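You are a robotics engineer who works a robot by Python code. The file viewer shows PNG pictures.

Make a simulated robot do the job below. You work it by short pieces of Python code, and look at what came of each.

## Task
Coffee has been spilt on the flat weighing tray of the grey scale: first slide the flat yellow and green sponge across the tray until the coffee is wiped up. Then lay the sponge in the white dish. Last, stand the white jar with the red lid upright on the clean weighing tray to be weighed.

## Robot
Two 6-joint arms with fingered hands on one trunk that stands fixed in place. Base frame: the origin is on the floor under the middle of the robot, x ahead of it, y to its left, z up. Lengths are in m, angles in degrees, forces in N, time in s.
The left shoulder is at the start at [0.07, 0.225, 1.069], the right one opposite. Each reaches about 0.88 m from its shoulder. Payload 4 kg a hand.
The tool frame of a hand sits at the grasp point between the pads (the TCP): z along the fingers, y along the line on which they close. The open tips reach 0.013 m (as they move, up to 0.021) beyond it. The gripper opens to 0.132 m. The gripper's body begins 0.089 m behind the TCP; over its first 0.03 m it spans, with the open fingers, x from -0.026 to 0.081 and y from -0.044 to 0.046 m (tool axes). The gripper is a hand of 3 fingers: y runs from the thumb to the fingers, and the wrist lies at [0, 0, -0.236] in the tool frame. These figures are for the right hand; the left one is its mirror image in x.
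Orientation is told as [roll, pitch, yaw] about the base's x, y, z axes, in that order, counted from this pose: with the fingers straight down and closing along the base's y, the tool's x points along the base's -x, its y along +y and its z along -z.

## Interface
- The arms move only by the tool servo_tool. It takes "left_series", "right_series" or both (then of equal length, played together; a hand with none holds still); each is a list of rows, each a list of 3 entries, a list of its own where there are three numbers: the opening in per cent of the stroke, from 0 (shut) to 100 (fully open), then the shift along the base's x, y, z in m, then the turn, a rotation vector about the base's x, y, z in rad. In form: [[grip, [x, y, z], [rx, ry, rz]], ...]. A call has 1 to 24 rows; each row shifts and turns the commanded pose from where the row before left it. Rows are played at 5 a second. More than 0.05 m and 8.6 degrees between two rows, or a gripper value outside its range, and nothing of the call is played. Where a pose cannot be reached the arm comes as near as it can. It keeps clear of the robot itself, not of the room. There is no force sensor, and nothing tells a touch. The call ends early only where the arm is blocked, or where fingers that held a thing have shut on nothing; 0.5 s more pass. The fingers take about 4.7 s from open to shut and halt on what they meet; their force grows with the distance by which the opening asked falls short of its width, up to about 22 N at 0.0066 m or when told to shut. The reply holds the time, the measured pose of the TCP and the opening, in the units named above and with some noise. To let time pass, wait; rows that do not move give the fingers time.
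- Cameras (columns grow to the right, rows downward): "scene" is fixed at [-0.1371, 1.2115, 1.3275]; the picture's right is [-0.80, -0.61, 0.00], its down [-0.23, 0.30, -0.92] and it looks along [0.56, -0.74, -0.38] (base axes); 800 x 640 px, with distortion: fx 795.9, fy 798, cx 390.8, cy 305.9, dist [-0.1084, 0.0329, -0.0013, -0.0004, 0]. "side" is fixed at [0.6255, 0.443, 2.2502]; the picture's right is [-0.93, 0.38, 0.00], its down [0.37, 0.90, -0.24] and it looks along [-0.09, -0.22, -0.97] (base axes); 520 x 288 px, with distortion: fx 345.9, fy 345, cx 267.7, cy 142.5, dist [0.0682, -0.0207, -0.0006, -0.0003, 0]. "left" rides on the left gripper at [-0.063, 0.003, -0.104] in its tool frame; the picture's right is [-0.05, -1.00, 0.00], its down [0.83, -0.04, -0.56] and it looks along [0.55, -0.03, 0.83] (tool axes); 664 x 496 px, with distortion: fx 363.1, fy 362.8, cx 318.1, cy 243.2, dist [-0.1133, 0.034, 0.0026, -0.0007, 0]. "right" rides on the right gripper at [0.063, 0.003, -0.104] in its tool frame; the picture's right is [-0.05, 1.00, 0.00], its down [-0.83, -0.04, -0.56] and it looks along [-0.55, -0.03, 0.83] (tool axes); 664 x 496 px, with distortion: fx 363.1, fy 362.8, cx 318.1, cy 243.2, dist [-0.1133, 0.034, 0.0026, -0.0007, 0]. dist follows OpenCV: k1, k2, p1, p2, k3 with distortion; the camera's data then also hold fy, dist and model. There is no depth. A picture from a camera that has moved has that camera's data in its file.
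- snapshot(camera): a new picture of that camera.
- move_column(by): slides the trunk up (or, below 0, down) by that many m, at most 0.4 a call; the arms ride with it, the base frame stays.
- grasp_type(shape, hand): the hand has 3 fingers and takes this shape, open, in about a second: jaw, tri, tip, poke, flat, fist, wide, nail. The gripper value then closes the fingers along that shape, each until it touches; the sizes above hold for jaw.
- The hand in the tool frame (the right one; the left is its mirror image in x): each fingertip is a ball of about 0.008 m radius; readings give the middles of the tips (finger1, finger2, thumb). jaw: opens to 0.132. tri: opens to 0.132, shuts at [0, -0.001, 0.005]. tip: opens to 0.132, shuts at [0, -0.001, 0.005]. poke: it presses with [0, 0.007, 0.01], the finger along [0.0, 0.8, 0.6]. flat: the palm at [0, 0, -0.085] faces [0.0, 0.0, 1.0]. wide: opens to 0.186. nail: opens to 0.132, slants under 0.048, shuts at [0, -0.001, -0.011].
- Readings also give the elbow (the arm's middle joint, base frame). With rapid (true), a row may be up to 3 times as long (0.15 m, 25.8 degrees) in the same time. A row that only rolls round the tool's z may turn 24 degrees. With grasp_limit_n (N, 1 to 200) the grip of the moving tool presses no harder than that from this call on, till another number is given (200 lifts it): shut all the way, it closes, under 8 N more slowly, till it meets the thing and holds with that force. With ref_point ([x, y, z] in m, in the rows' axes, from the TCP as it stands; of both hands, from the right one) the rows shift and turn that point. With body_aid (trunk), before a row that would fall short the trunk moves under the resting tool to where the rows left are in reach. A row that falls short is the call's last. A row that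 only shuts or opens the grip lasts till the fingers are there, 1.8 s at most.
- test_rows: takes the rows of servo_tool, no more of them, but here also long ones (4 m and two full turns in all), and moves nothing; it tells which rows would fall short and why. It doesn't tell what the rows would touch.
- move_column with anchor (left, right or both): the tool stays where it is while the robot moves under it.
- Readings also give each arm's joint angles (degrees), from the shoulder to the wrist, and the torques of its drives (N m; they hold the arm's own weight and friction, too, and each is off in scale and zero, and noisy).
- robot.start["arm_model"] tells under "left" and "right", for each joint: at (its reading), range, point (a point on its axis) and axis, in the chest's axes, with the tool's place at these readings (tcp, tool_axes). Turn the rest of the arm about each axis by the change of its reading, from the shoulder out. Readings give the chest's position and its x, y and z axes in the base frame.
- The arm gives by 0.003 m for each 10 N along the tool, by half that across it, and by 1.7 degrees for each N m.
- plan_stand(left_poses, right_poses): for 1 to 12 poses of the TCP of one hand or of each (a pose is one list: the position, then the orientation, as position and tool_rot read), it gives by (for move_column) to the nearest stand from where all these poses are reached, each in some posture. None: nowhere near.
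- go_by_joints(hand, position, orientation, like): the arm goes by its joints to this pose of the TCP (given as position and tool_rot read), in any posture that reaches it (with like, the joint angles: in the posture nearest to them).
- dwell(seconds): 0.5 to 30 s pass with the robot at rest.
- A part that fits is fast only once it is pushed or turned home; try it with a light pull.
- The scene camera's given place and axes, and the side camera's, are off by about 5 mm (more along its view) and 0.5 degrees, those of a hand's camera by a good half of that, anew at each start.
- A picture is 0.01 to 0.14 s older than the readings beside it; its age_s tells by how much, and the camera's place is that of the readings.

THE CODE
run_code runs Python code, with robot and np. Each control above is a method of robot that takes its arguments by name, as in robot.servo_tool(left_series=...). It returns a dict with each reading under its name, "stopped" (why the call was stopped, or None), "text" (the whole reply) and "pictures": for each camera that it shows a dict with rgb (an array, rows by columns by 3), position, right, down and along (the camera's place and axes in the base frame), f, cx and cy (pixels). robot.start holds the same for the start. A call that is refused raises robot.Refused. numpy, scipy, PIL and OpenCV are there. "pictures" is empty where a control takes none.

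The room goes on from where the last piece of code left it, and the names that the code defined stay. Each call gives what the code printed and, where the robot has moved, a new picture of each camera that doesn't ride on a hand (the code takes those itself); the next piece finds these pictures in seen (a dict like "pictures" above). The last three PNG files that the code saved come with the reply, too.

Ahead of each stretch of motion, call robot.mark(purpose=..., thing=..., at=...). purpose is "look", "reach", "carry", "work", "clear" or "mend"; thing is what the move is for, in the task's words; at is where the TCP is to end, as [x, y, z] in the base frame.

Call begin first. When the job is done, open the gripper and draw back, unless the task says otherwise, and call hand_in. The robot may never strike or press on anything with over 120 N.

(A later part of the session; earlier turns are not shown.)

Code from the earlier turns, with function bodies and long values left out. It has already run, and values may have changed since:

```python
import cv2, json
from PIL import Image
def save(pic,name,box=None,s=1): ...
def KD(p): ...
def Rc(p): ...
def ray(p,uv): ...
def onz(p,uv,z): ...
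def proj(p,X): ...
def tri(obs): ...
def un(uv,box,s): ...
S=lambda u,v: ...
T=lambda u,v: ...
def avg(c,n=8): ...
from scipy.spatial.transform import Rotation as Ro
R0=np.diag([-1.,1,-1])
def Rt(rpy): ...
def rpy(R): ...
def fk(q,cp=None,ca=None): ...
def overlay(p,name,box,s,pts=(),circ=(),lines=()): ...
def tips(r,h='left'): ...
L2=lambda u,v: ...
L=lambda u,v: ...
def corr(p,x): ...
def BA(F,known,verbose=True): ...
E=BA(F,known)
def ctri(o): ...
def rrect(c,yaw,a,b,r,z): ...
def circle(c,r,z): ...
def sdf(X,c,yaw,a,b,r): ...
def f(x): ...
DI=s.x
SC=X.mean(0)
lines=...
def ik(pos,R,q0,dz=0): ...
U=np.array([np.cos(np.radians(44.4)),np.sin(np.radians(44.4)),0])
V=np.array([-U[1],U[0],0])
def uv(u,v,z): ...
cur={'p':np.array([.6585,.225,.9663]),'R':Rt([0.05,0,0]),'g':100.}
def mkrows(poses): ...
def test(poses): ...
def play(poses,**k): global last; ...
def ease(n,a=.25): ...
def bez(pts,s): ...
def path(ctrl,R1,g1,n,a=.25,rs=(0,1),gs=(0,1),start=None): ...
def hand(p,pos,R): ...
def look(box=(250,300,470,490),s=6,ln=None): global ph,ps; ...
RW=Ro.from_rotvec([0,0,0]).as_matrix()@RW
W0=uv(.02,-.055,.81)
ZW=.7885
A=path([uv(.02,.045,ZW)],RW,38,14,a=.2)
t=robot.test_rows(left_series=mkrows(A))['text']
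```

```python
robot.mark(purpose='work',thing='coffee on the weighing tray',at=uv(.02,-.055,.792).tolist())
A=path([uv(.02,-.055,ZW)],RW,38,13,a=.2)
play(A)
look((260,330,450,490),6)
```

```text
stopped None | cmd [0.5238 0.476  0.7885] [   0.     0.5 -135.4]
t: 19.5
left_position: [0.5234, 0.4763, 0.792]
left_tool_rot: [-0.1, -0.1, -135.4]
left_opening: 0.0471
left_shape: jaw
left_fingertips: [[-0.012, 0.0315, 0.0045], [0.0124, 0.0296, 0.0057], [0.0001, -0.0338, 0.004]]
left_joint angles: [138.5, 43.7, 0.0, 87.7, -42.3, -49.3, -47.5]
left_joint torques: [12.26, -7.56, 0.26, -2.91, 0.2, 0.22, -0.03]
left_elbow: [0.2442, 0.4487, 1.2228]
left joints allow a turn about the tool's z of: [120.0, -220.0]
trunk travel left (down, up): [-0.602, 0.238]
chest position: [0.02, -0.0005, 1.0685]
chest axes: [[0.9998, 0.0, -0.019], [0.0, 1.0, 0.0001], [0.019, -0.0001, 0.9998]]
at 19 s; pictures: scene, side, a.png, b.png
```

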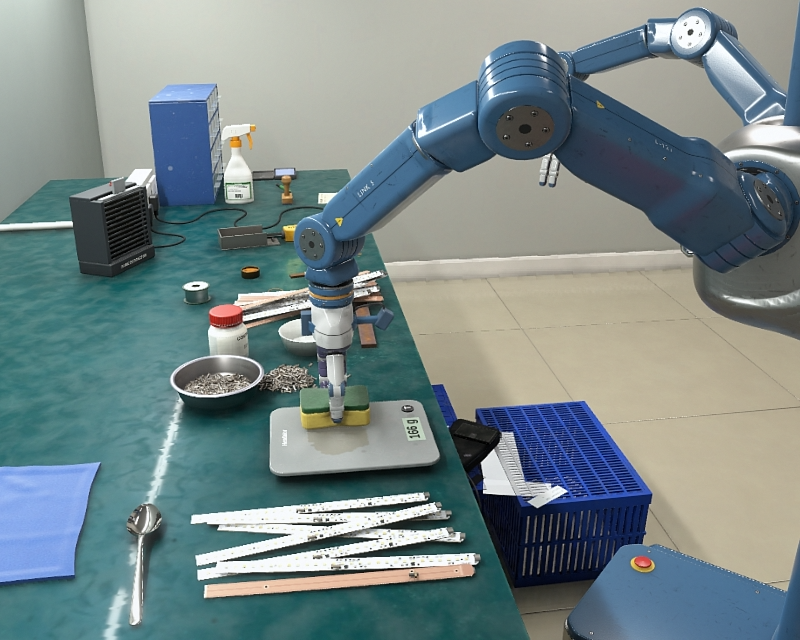

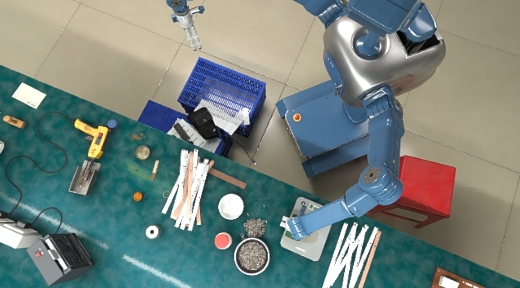

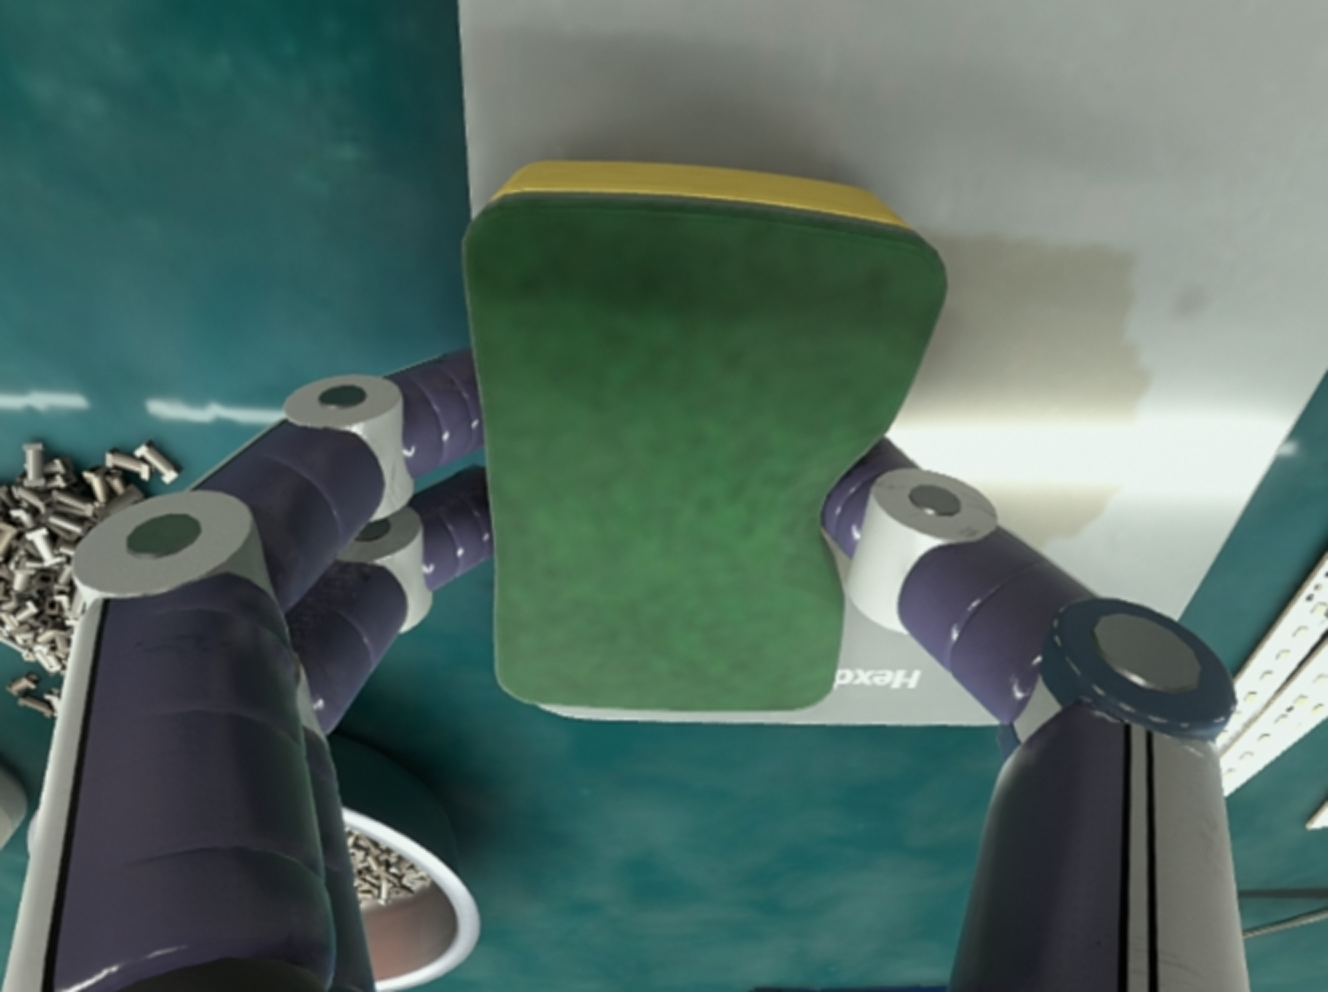

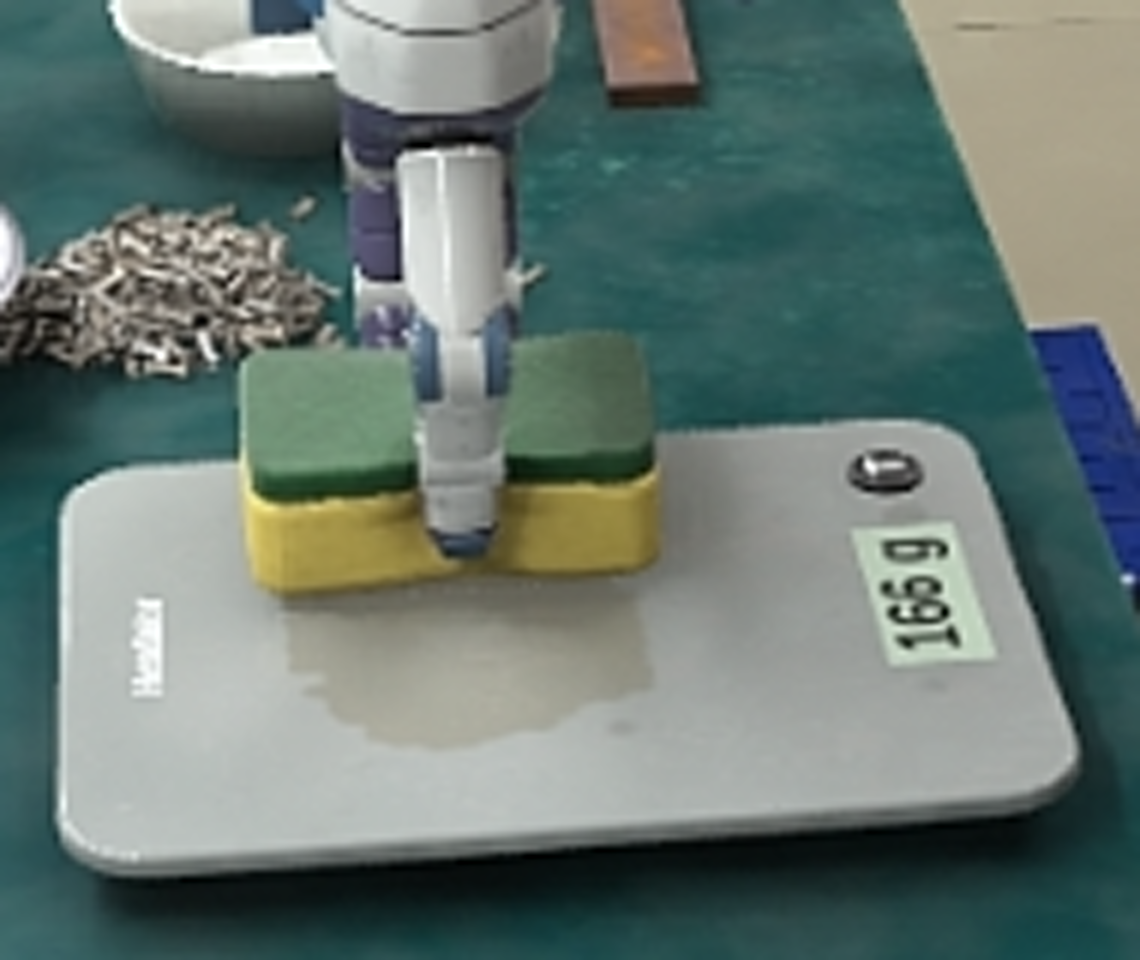

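```python
def rect(p,z=.768,res=.0004):
    us=np.arange(.12,-.12,-res);vs=np.arange(-.095,.095,res)
    uu,vv=np.meshgrid(us,vs);X=np.array([SC[0],SC[1],z])+uu.reshape(-1,1)*U+vv.reshape(-1,1)*V
    m=proj(p,X).reshape(*uu.shape,2).astype(np.float32)
    return cv2.remap(p['rgb'],m[...,0],m[...,1],cv2.INTER_CUBIC),uu,vv
def tint(p):
    im,uu,vv=rect(p);f=im.astype(float)+1
    t=np.log(f[...,0]/f[...,2]);ref=np.median(t[(uu<-.035)&(uu>-.06)&(abs(vv)<.05)])
    t=t-ref
    print('tint',[round(float(np.median(t[(abs(uu-.025)<.015)&(abs(vv-v)<.004)])),3) for v in [-.035,-.02,-.01,0,.01,.02,.03,.038]])
    return np.hstack([im,np.repeat(np.clip(200-t*1500,0,255).astype(np.uint8)[...,None],3,2)])
T2=tint(ps)
ZW=.786
robot.mark(purpose='work',thing='coffee on the weighing tray',at=uv(.02,-.055,.79).tolist())
A=path([uv(.02,.045,ZW)],RW,35,12,a=.2,gs=(0,.05))
A=[(np.r_[p[:2],max(ZW,.7885-.0013*(i+1))],R,g) for i,(p,R,g) in enumerate(A)]
A+=path([uv(.02,-.055,ZW)],RW,35,12,a=.2,start=A[-1])
play(A)
look((260,330,450,490),6)
T4=tint(ps);Image.fromarray(np.vstack([T2,T4])).save('c.png')
```

```text
tint [0.68, 0.286, 0.128, 0.096, 0.082, 0.08, 0.078, 0.078]
stopped None | cmd [0.5238 0.476  0.786 ] [   0.     0.5 -135.4]
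t: 24.5
left_position: [0.5233, 0.4781, 0.789]
left_tool_rot: [-0.4, -0.4, -135.5]
left_opening: 0.045
left_shape: jaw
left_fingertips: [[-0.0122, 0.0315, 0.0061], [0.0127, 0.0308, 0.0051], [0.0005, -0.0338, 0.0054]]
left_joint angles: [137.9, 43.4, 0.0, 87.4, -41.9, -49.3, -47.9]
left_joint torques: [12.36, -7.18, 0.35, -3.05, 0.34, 0.5, -0.11]
left_elbow: [0.2498, 0.4459, 1.2227]
left joints allow a turn about the tool's z of: [120.0, -220.0]
trunk travel left (down, up): [-0.602, 0.238]
chest position: [0.0198, -0.0007, 1.0685]
chest axes: [[0.9998, 0.0, -0.0188], [0.0, 1.0, 0.0002], [0.0188, -0.0002, 0.9998]]
tint [0.55, 0.321, 0.098, 0.071, 0.059, 0.055, 0.053, 0.053]
at 25 s; pictures: scene, side, a.png, b.png, c.png
```

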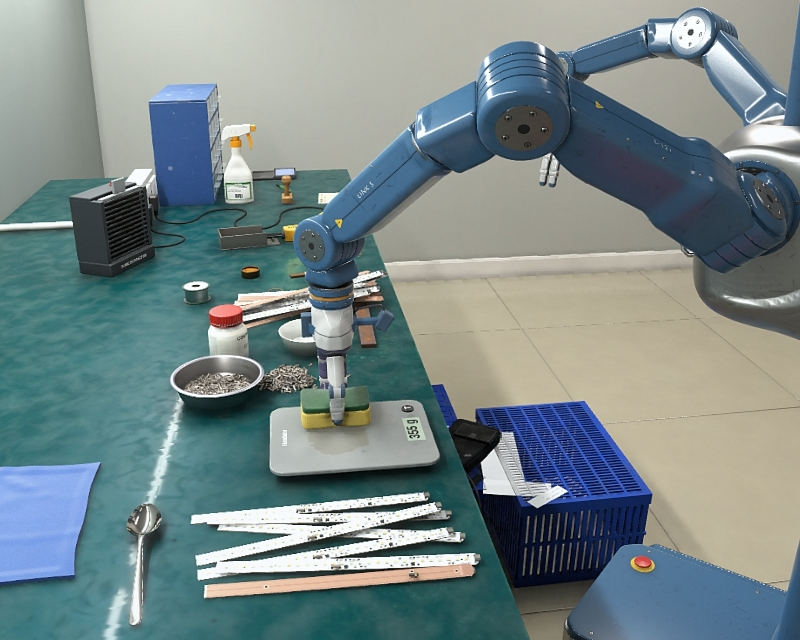

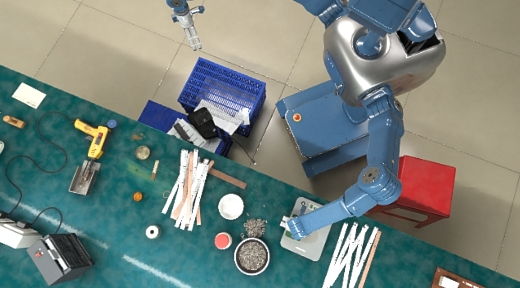

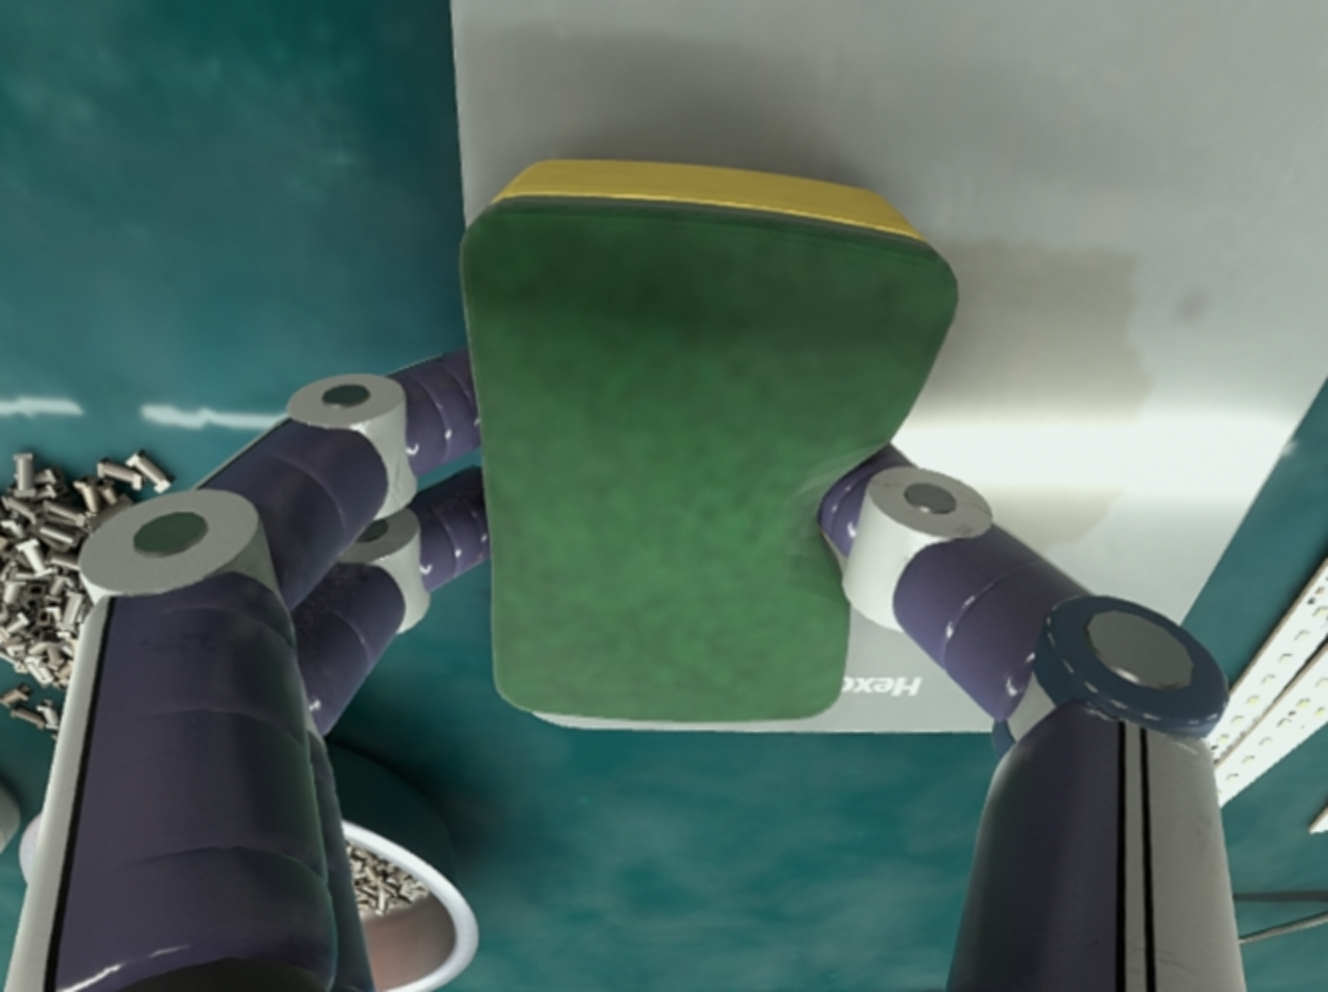

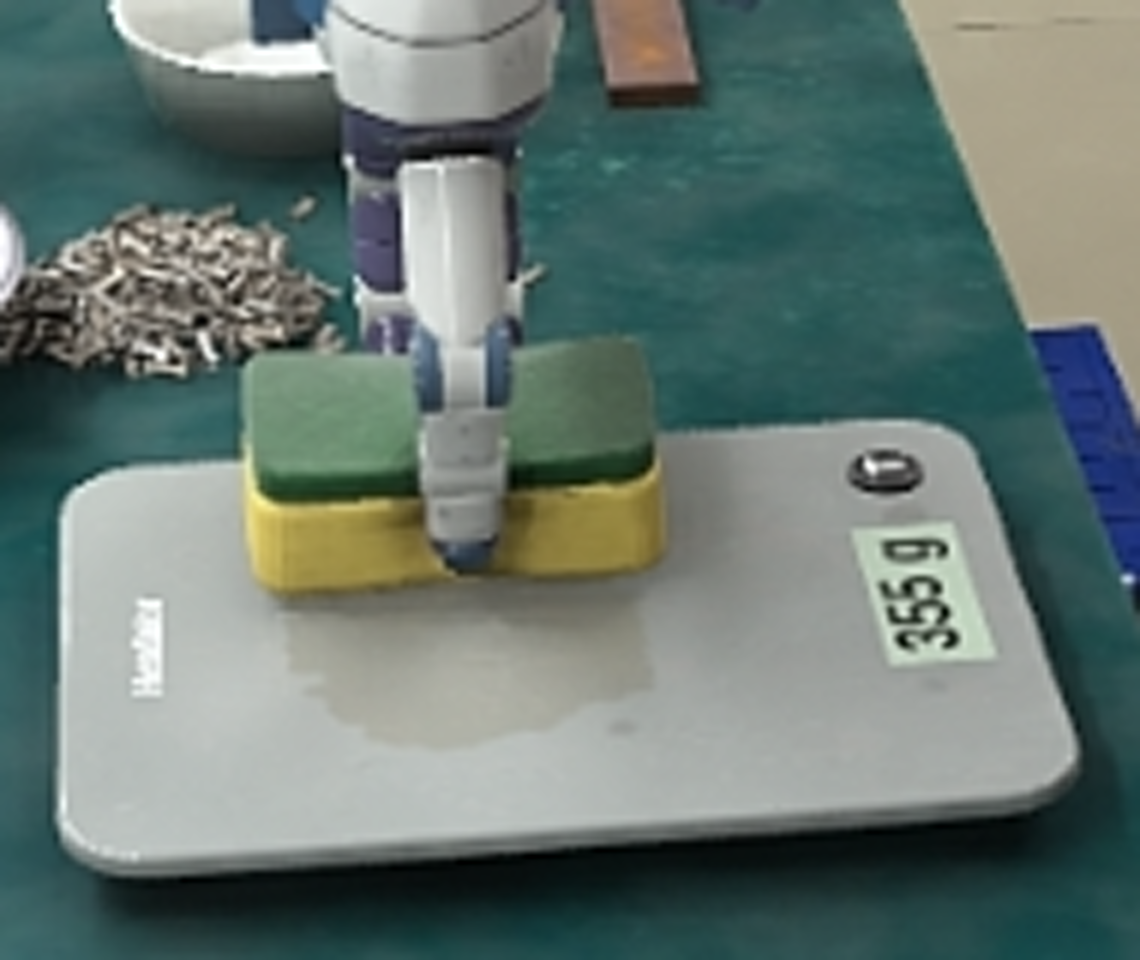

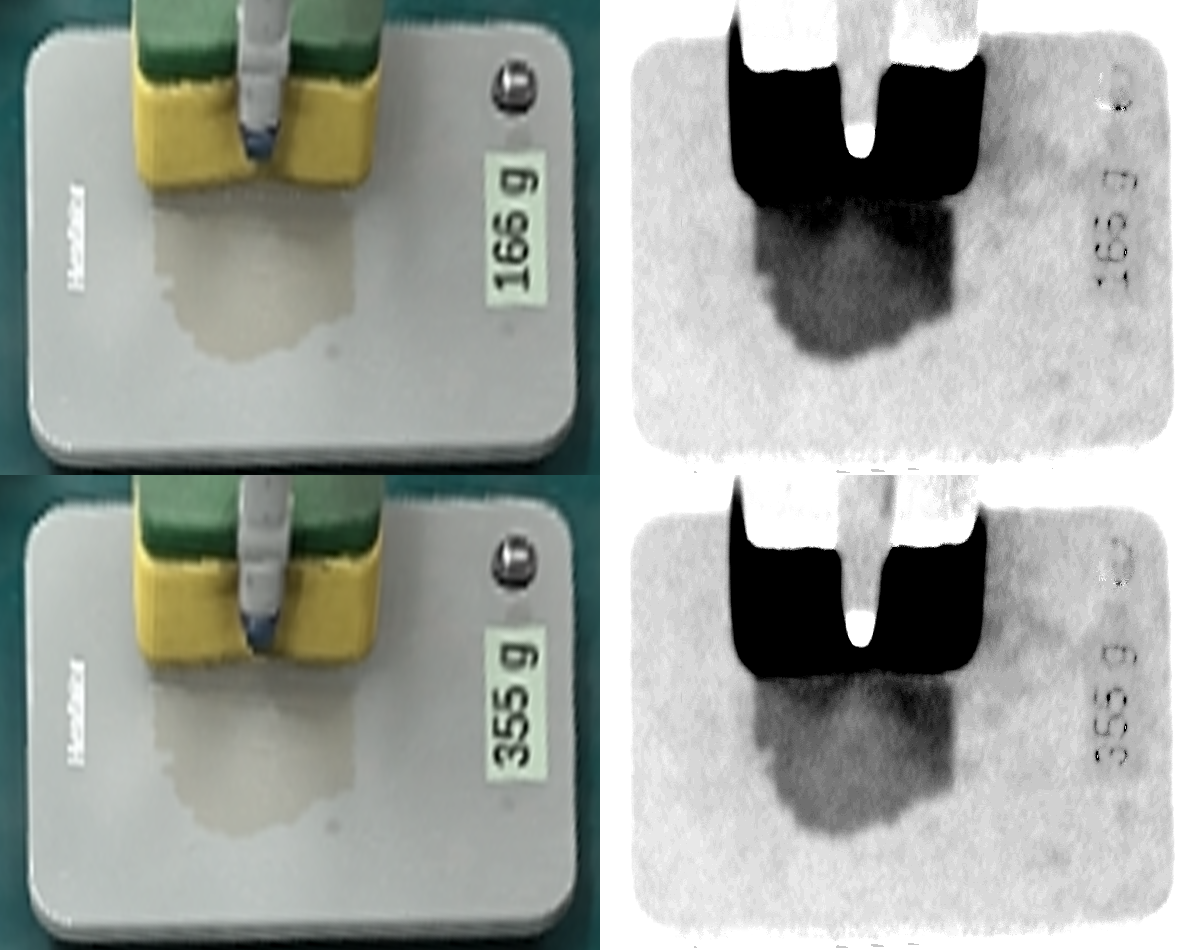

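```python
ZW=.785
def trip(u1=.02,u2=.02,n=11):
    A=path([uv(u1,.045,ZW)],RW,35,n,a=.2)
    A=[(np.r_[p[:2],ZW],R,g) for p,R,g in A]
    A+=path([uv(u2,-.055,ZW)],RW,35,n,a=.2,start=A[-1])
    return A
play(trip())
look((260,330,450,490),6)
T6=tint(ps);Image.fromarray(np.vstack([T4,T6])).save('c.png')
```

```text
stopped None | cmd [0.5238 0.476  0.785 ] [   0.     0.5 -135.4]
t: 29.2
left_position: [0.5215, 0.4778, 0.789]
left_tool_rot: [-0.1, -0.2, -135.6]
left_opening: 0.0458
left_shape: jaw
left_fingertips: [[-0.0121, 0.0308, 0.0053], [0.0127, 0.0308, 0.0051], [0.0005, -0.0338, 0.0054]]
left_joint angles: [137.9, 43.6, 0.0, 87.4, -42.0, -49.1, -48.0]
left_joint torques: [12.18, -7.27, 0.42, -3.11, 0.35, 0.49, -0.13]
left_elbow: [0.2475, 0.4464, 1.2223]
left joints allow a turn about the tool's z of: [120.0, -220.0]
trunk travel left (down, up): [-0.602, 0.238]
chest position: [0.02, -0.0006, 1.0683]
chest axes: [[0.9998, 0.0001, -0.0187], [-0.0001, 1.0, 0.0002], [0.0187, -0.0002, 0.9998]]
tint [0.463, 0.275, 0.072, 0.042, 0.033, 0.035, 0.034, 0.034]
at 29 s; pictures: scene, side, a.png, b.png, c.png
```

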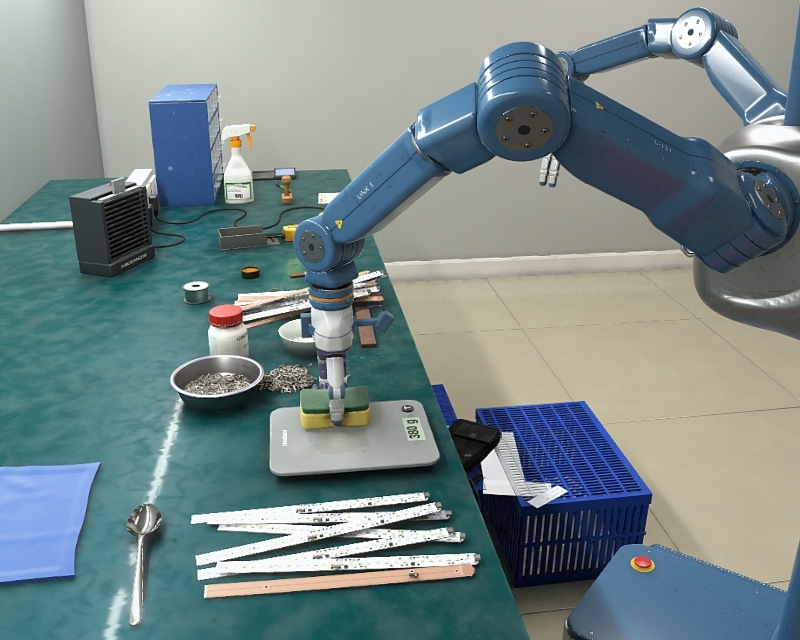

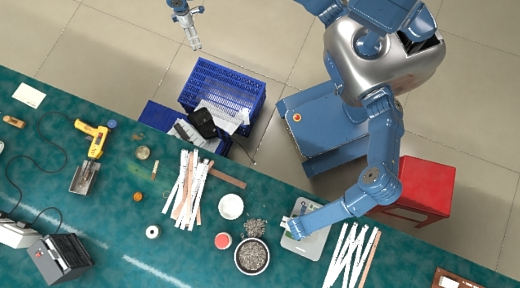

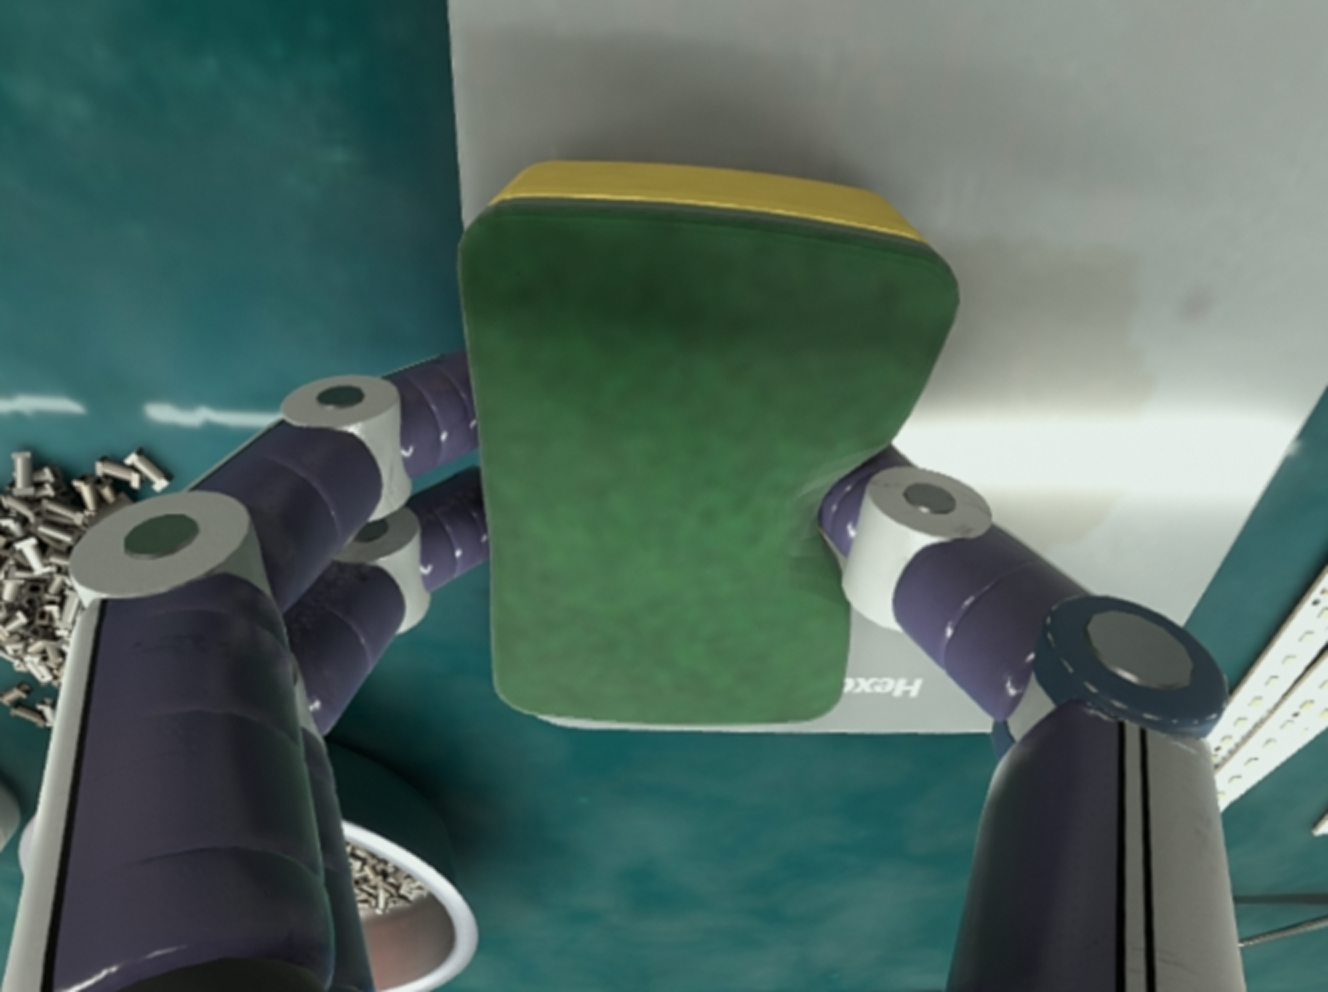

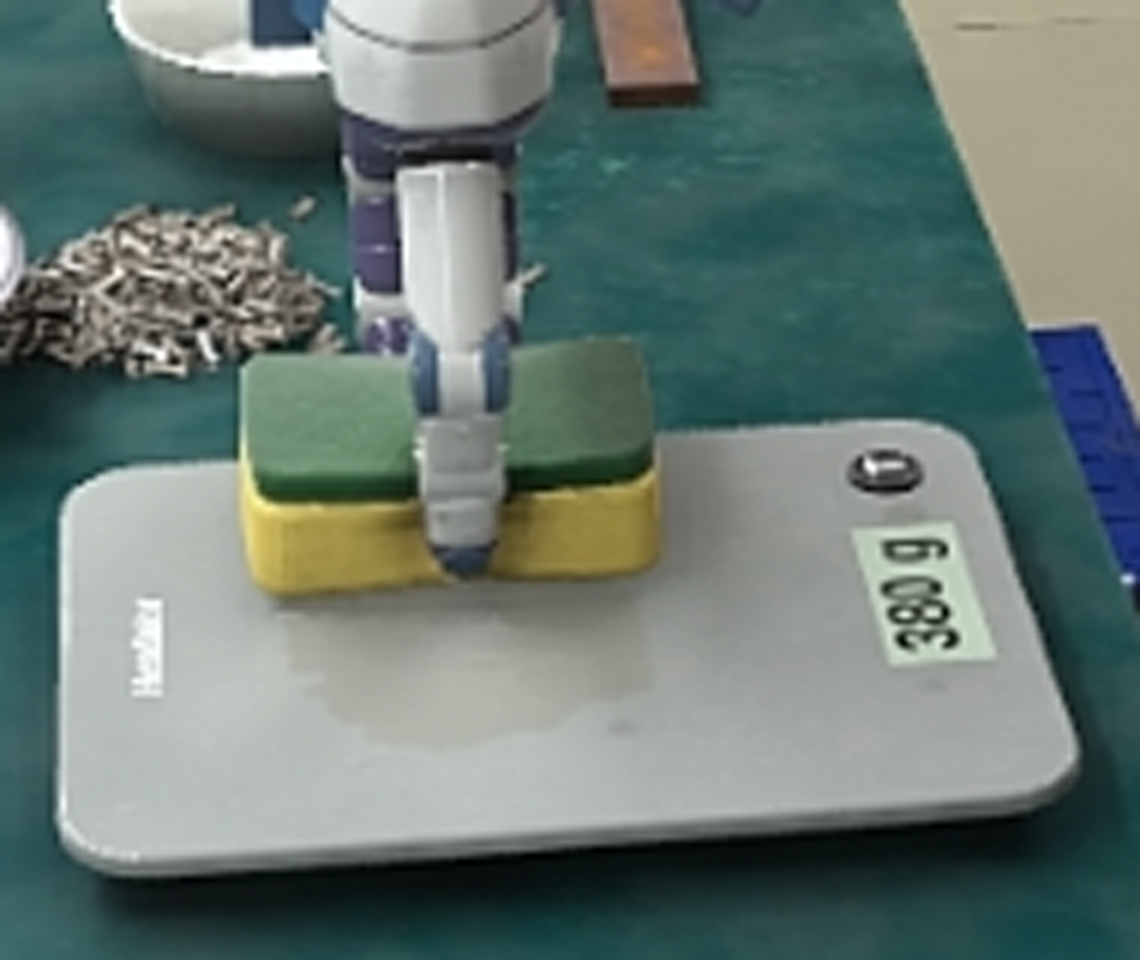

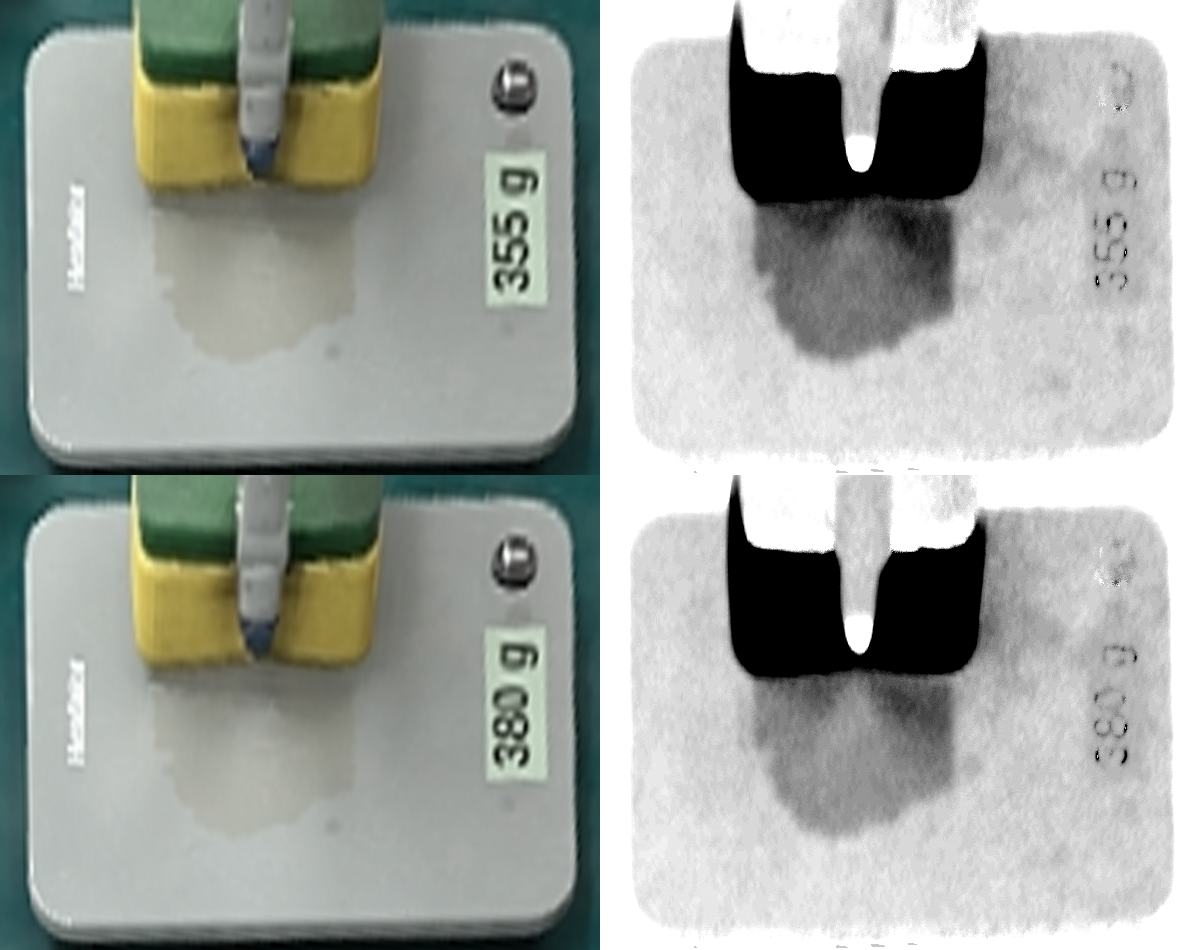

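```python
def tval(p):
    im,uu,vv=rect(p);f=im.astype(float)+1;t=np.log(f[...,0]/f[...,2])
    a=t[(abs(uu-.025)<.018)&(vv>.015)&(vv<.036)].mean();b=t[(abs(uu-.025)<.03)&(vv>.053)&(vv<.068)].mean()
    return round(a-b,4)
def sc_now(n=6):
    p=avg('scene',n);p['name']='scene';return corr(p,E)
print(tval(ps),tval(sc_now()))
r=robot.dwell(seconds=2);print(r['t'])
ps=sc_now();print(tval(ps),tval(sc_now()))
T7=tint(ps);Image.fromarray(np.vstack([T6,T7])).save('c.png')
```

```text
0.0496 0.0495
31.2
0.0411 0.0409
tint [0.462, 0.255, 0.062, 0.035, 0.03, 0.028, 0.023, 0.022]
at 31 s; pictures: scene, side, c.png
```

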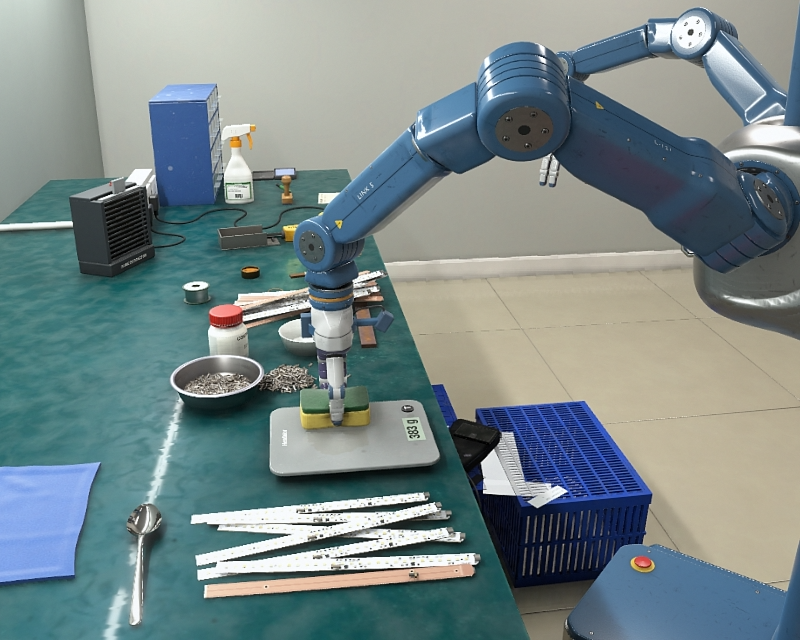

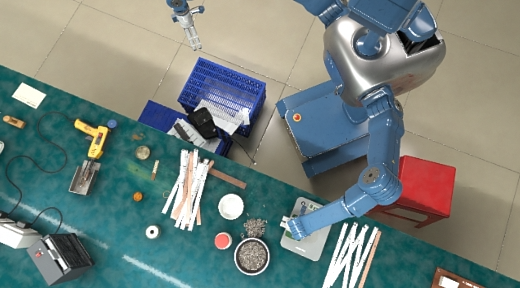

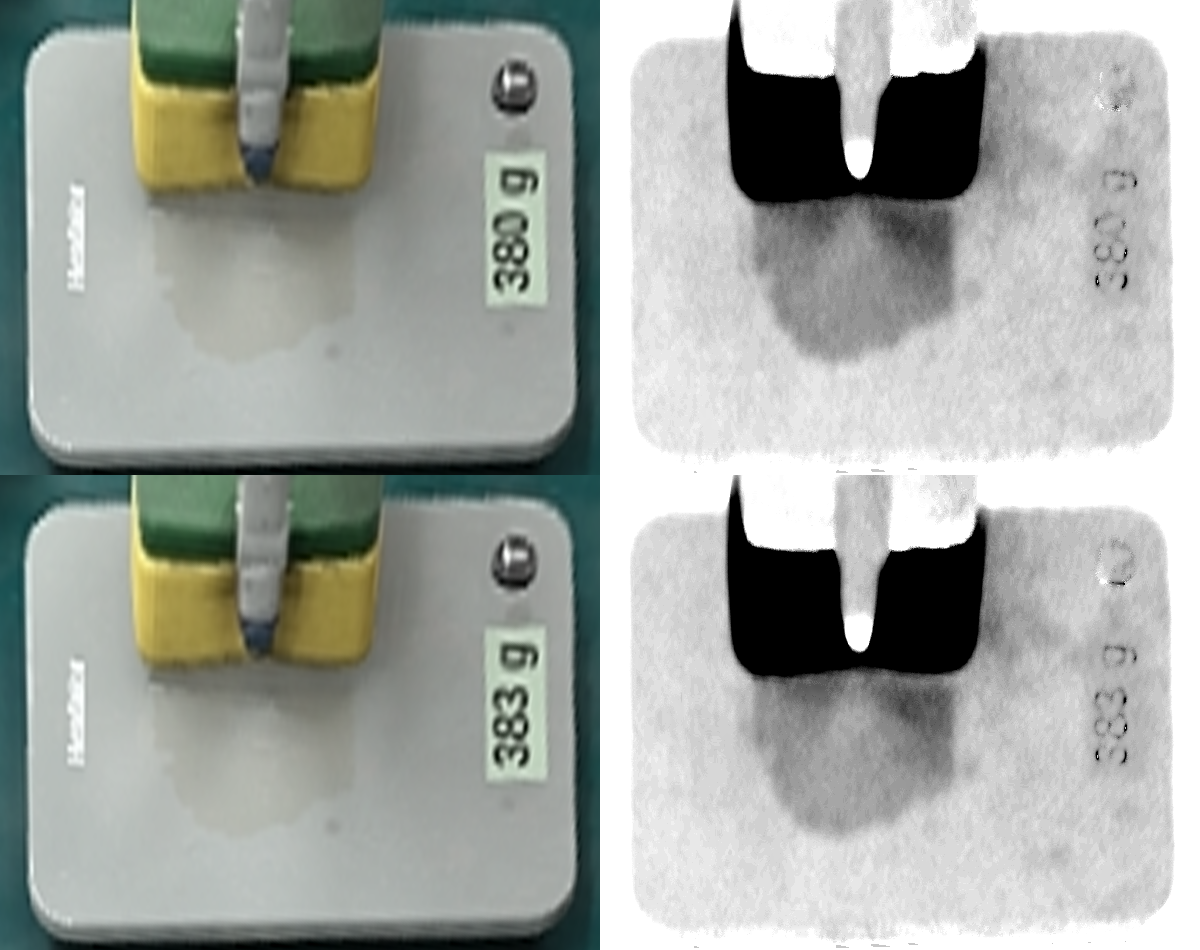

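```python
def RH(head,tilt): return (Ro.from_euler('z',head,degrees=True)*Ro.from_euler('y',-tilt,degrees=True)*Ro.from_euler('z',180,degrees=True)).as_matrix()@R0
HD=15;Dv=np.array([np.cos(np.radians(HD)),np.sin(np.radians(HD)),0]);Dn=np.array([-Dv[1],Dv[0],0])
RD=RH(HD,22)
PD=np.array([DI[0],DI[1],.799])+.011*Dv-.003*Dn
H=PD+[0,0,.035]
A=path([cur['p']+[0,0,.085],H+[-.03,.02,.04],H],RD,35,16,a=.25,rs=(.1,.95))
t=robot.test_rows(left_series=mkrows(A+[(PD,RD,35)]))['text'];print(t)
if 'every row is in reach' in t:
    robot.mark(purpose='carry',thing='sponge to the white dish',at=PD.tolist())
    play(A)
    look((190,260,450,490),5)
    T8=tint(ps);print(tval(ps));Image.fromarray(np.vstack([T7,T8])).save('c.png')
```

```text
every row is in reach
left fingertips at the last pose, as now bent (base frame): [[0.746, 0.267, 0.792], [0.768, 0.273, 0.801], [0.74, 0.333, 0.797]]
stopped None | cmd [0.7466 0.2995 0.834 ] [   0.   22. -165.]
t: 34.7
left_position: [0.7464, 0.301, 0.8354]
left_tool_rot: [-0.2, 21.4, -165.1]
left_opening: 0.0457
left_shape: jaw
left_fingertips: [[-0.0121, 0.0308, 0.0053], [0.0127, 0.0308, 0.0051], [0.0005, -0.0338, 0.0054]]
left_joint angles: [121.7, 6.2, 0.0, 63.7, -11.1, -36.0, -73.2]
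left_joint torques: [19.59, -1.09, 0.34, -5.41, -0.02, 0.43, -0.06]
left_elbow: [0.359, 0.2604, 1.2106]
left joints allow a turn about the tool's z of: [90.0, -240.0]
trunk travel left (down, up): [-0.602, 0.238]
chest position: [0.0202, 0.0015, 1.0682]
chest axes: [[0.9998, 0.0, -0.0194], [0.0, 1.0, 0.0], [0.0194, 0.0001, 0.9998]]
tint [0.022, 0.016, 0.016, 0.016, 0.022, 0.016, 0.022, 0.022]
0.0271
at 35 s; pictures: scene, side, a.png, b.png, c.png
```

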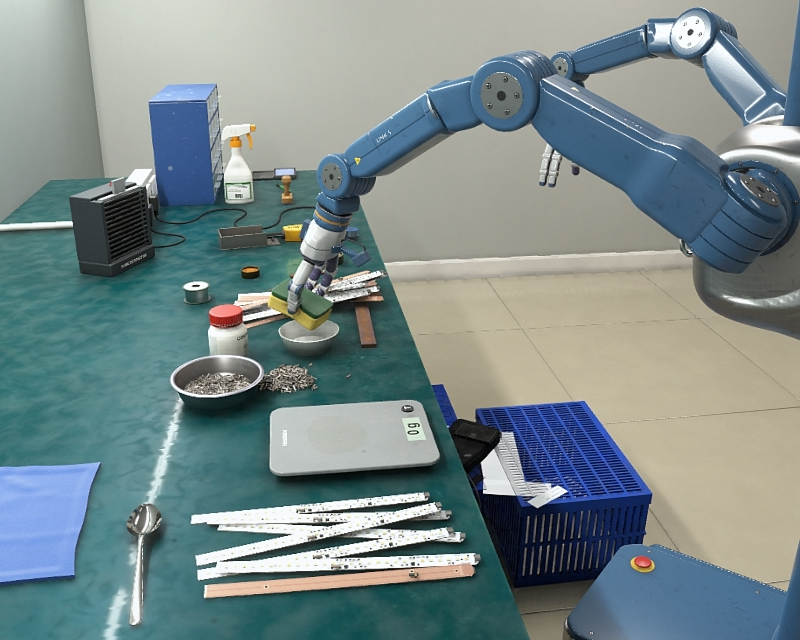

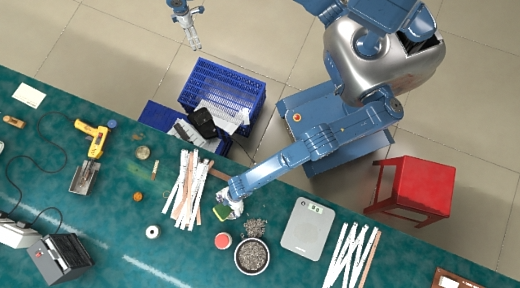

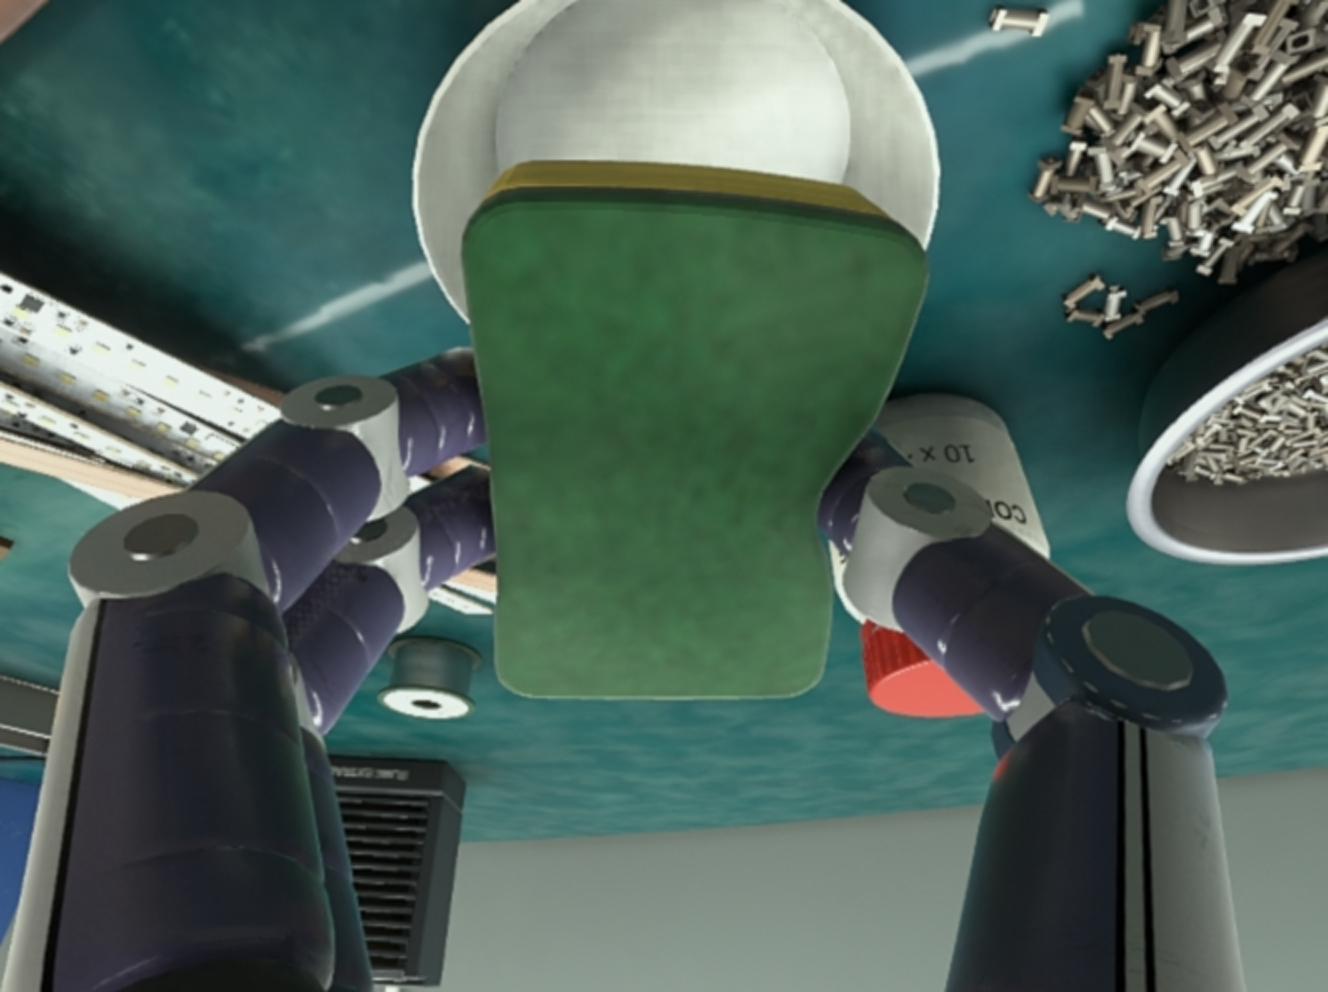

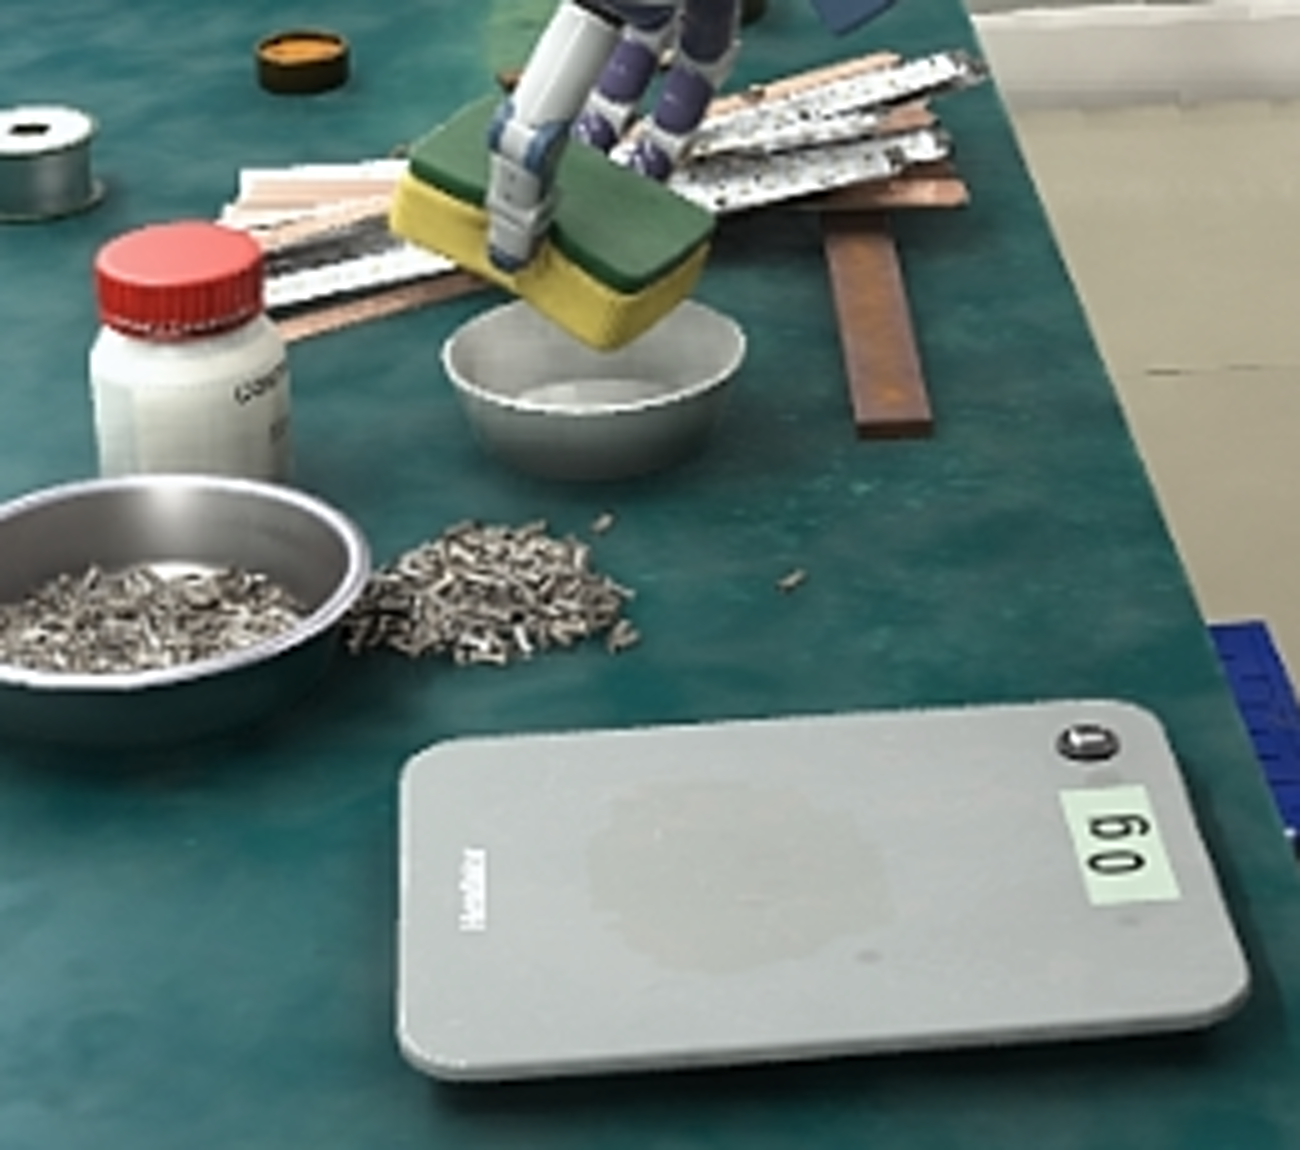

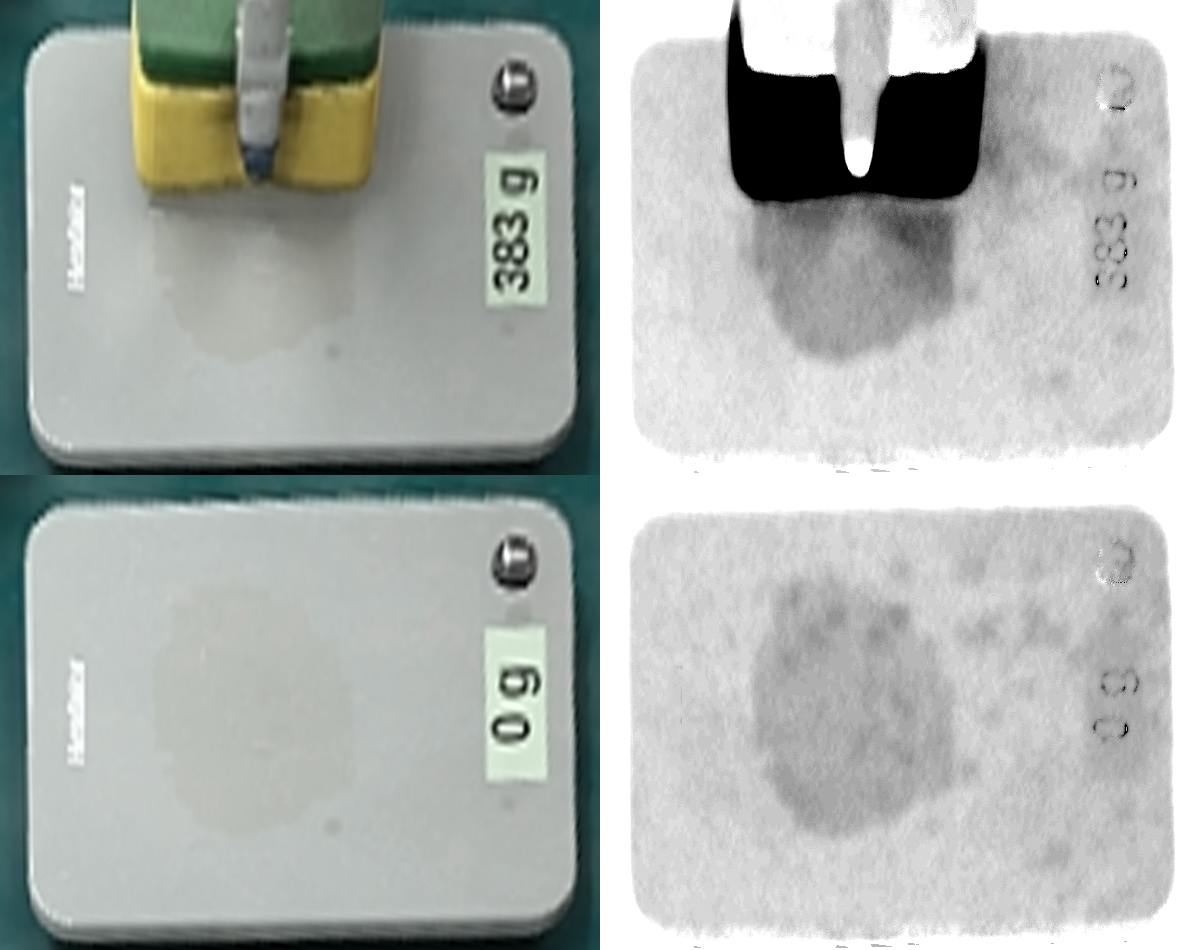

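```python
Rn=Rt(last['left_tool_rot']);Pn=np.array(last['left_position'])
def spl(P,R,c=(0.0,-.004),zb=.026):
    return [((rrect(c,0,.0475,.0325,.0075,z)@R.T+P),(255,0,255)) for z in (zb,zb-.03)]
ln=lines[2:]+[(circle(DI[:2],.039,.754),(0,255,255))]+spl(Pn,Rn)
overlay(ph,'a.png',(0,0,664,496),2,lines=ln,circ=[(X,.008) for X in tips(last)])
overlay(ps,'b.png',(200,260,350,370),8,lines=ln,circ=[(X,.008) for X in tips(last)])
pd=avg('side',4);pd['name']='side';overlay(corr(pd,E),'c.png',(200,180,270,260),12,lines=ln)
```

```text
at 35 s; pictures: a.png, b.png, c.png
```

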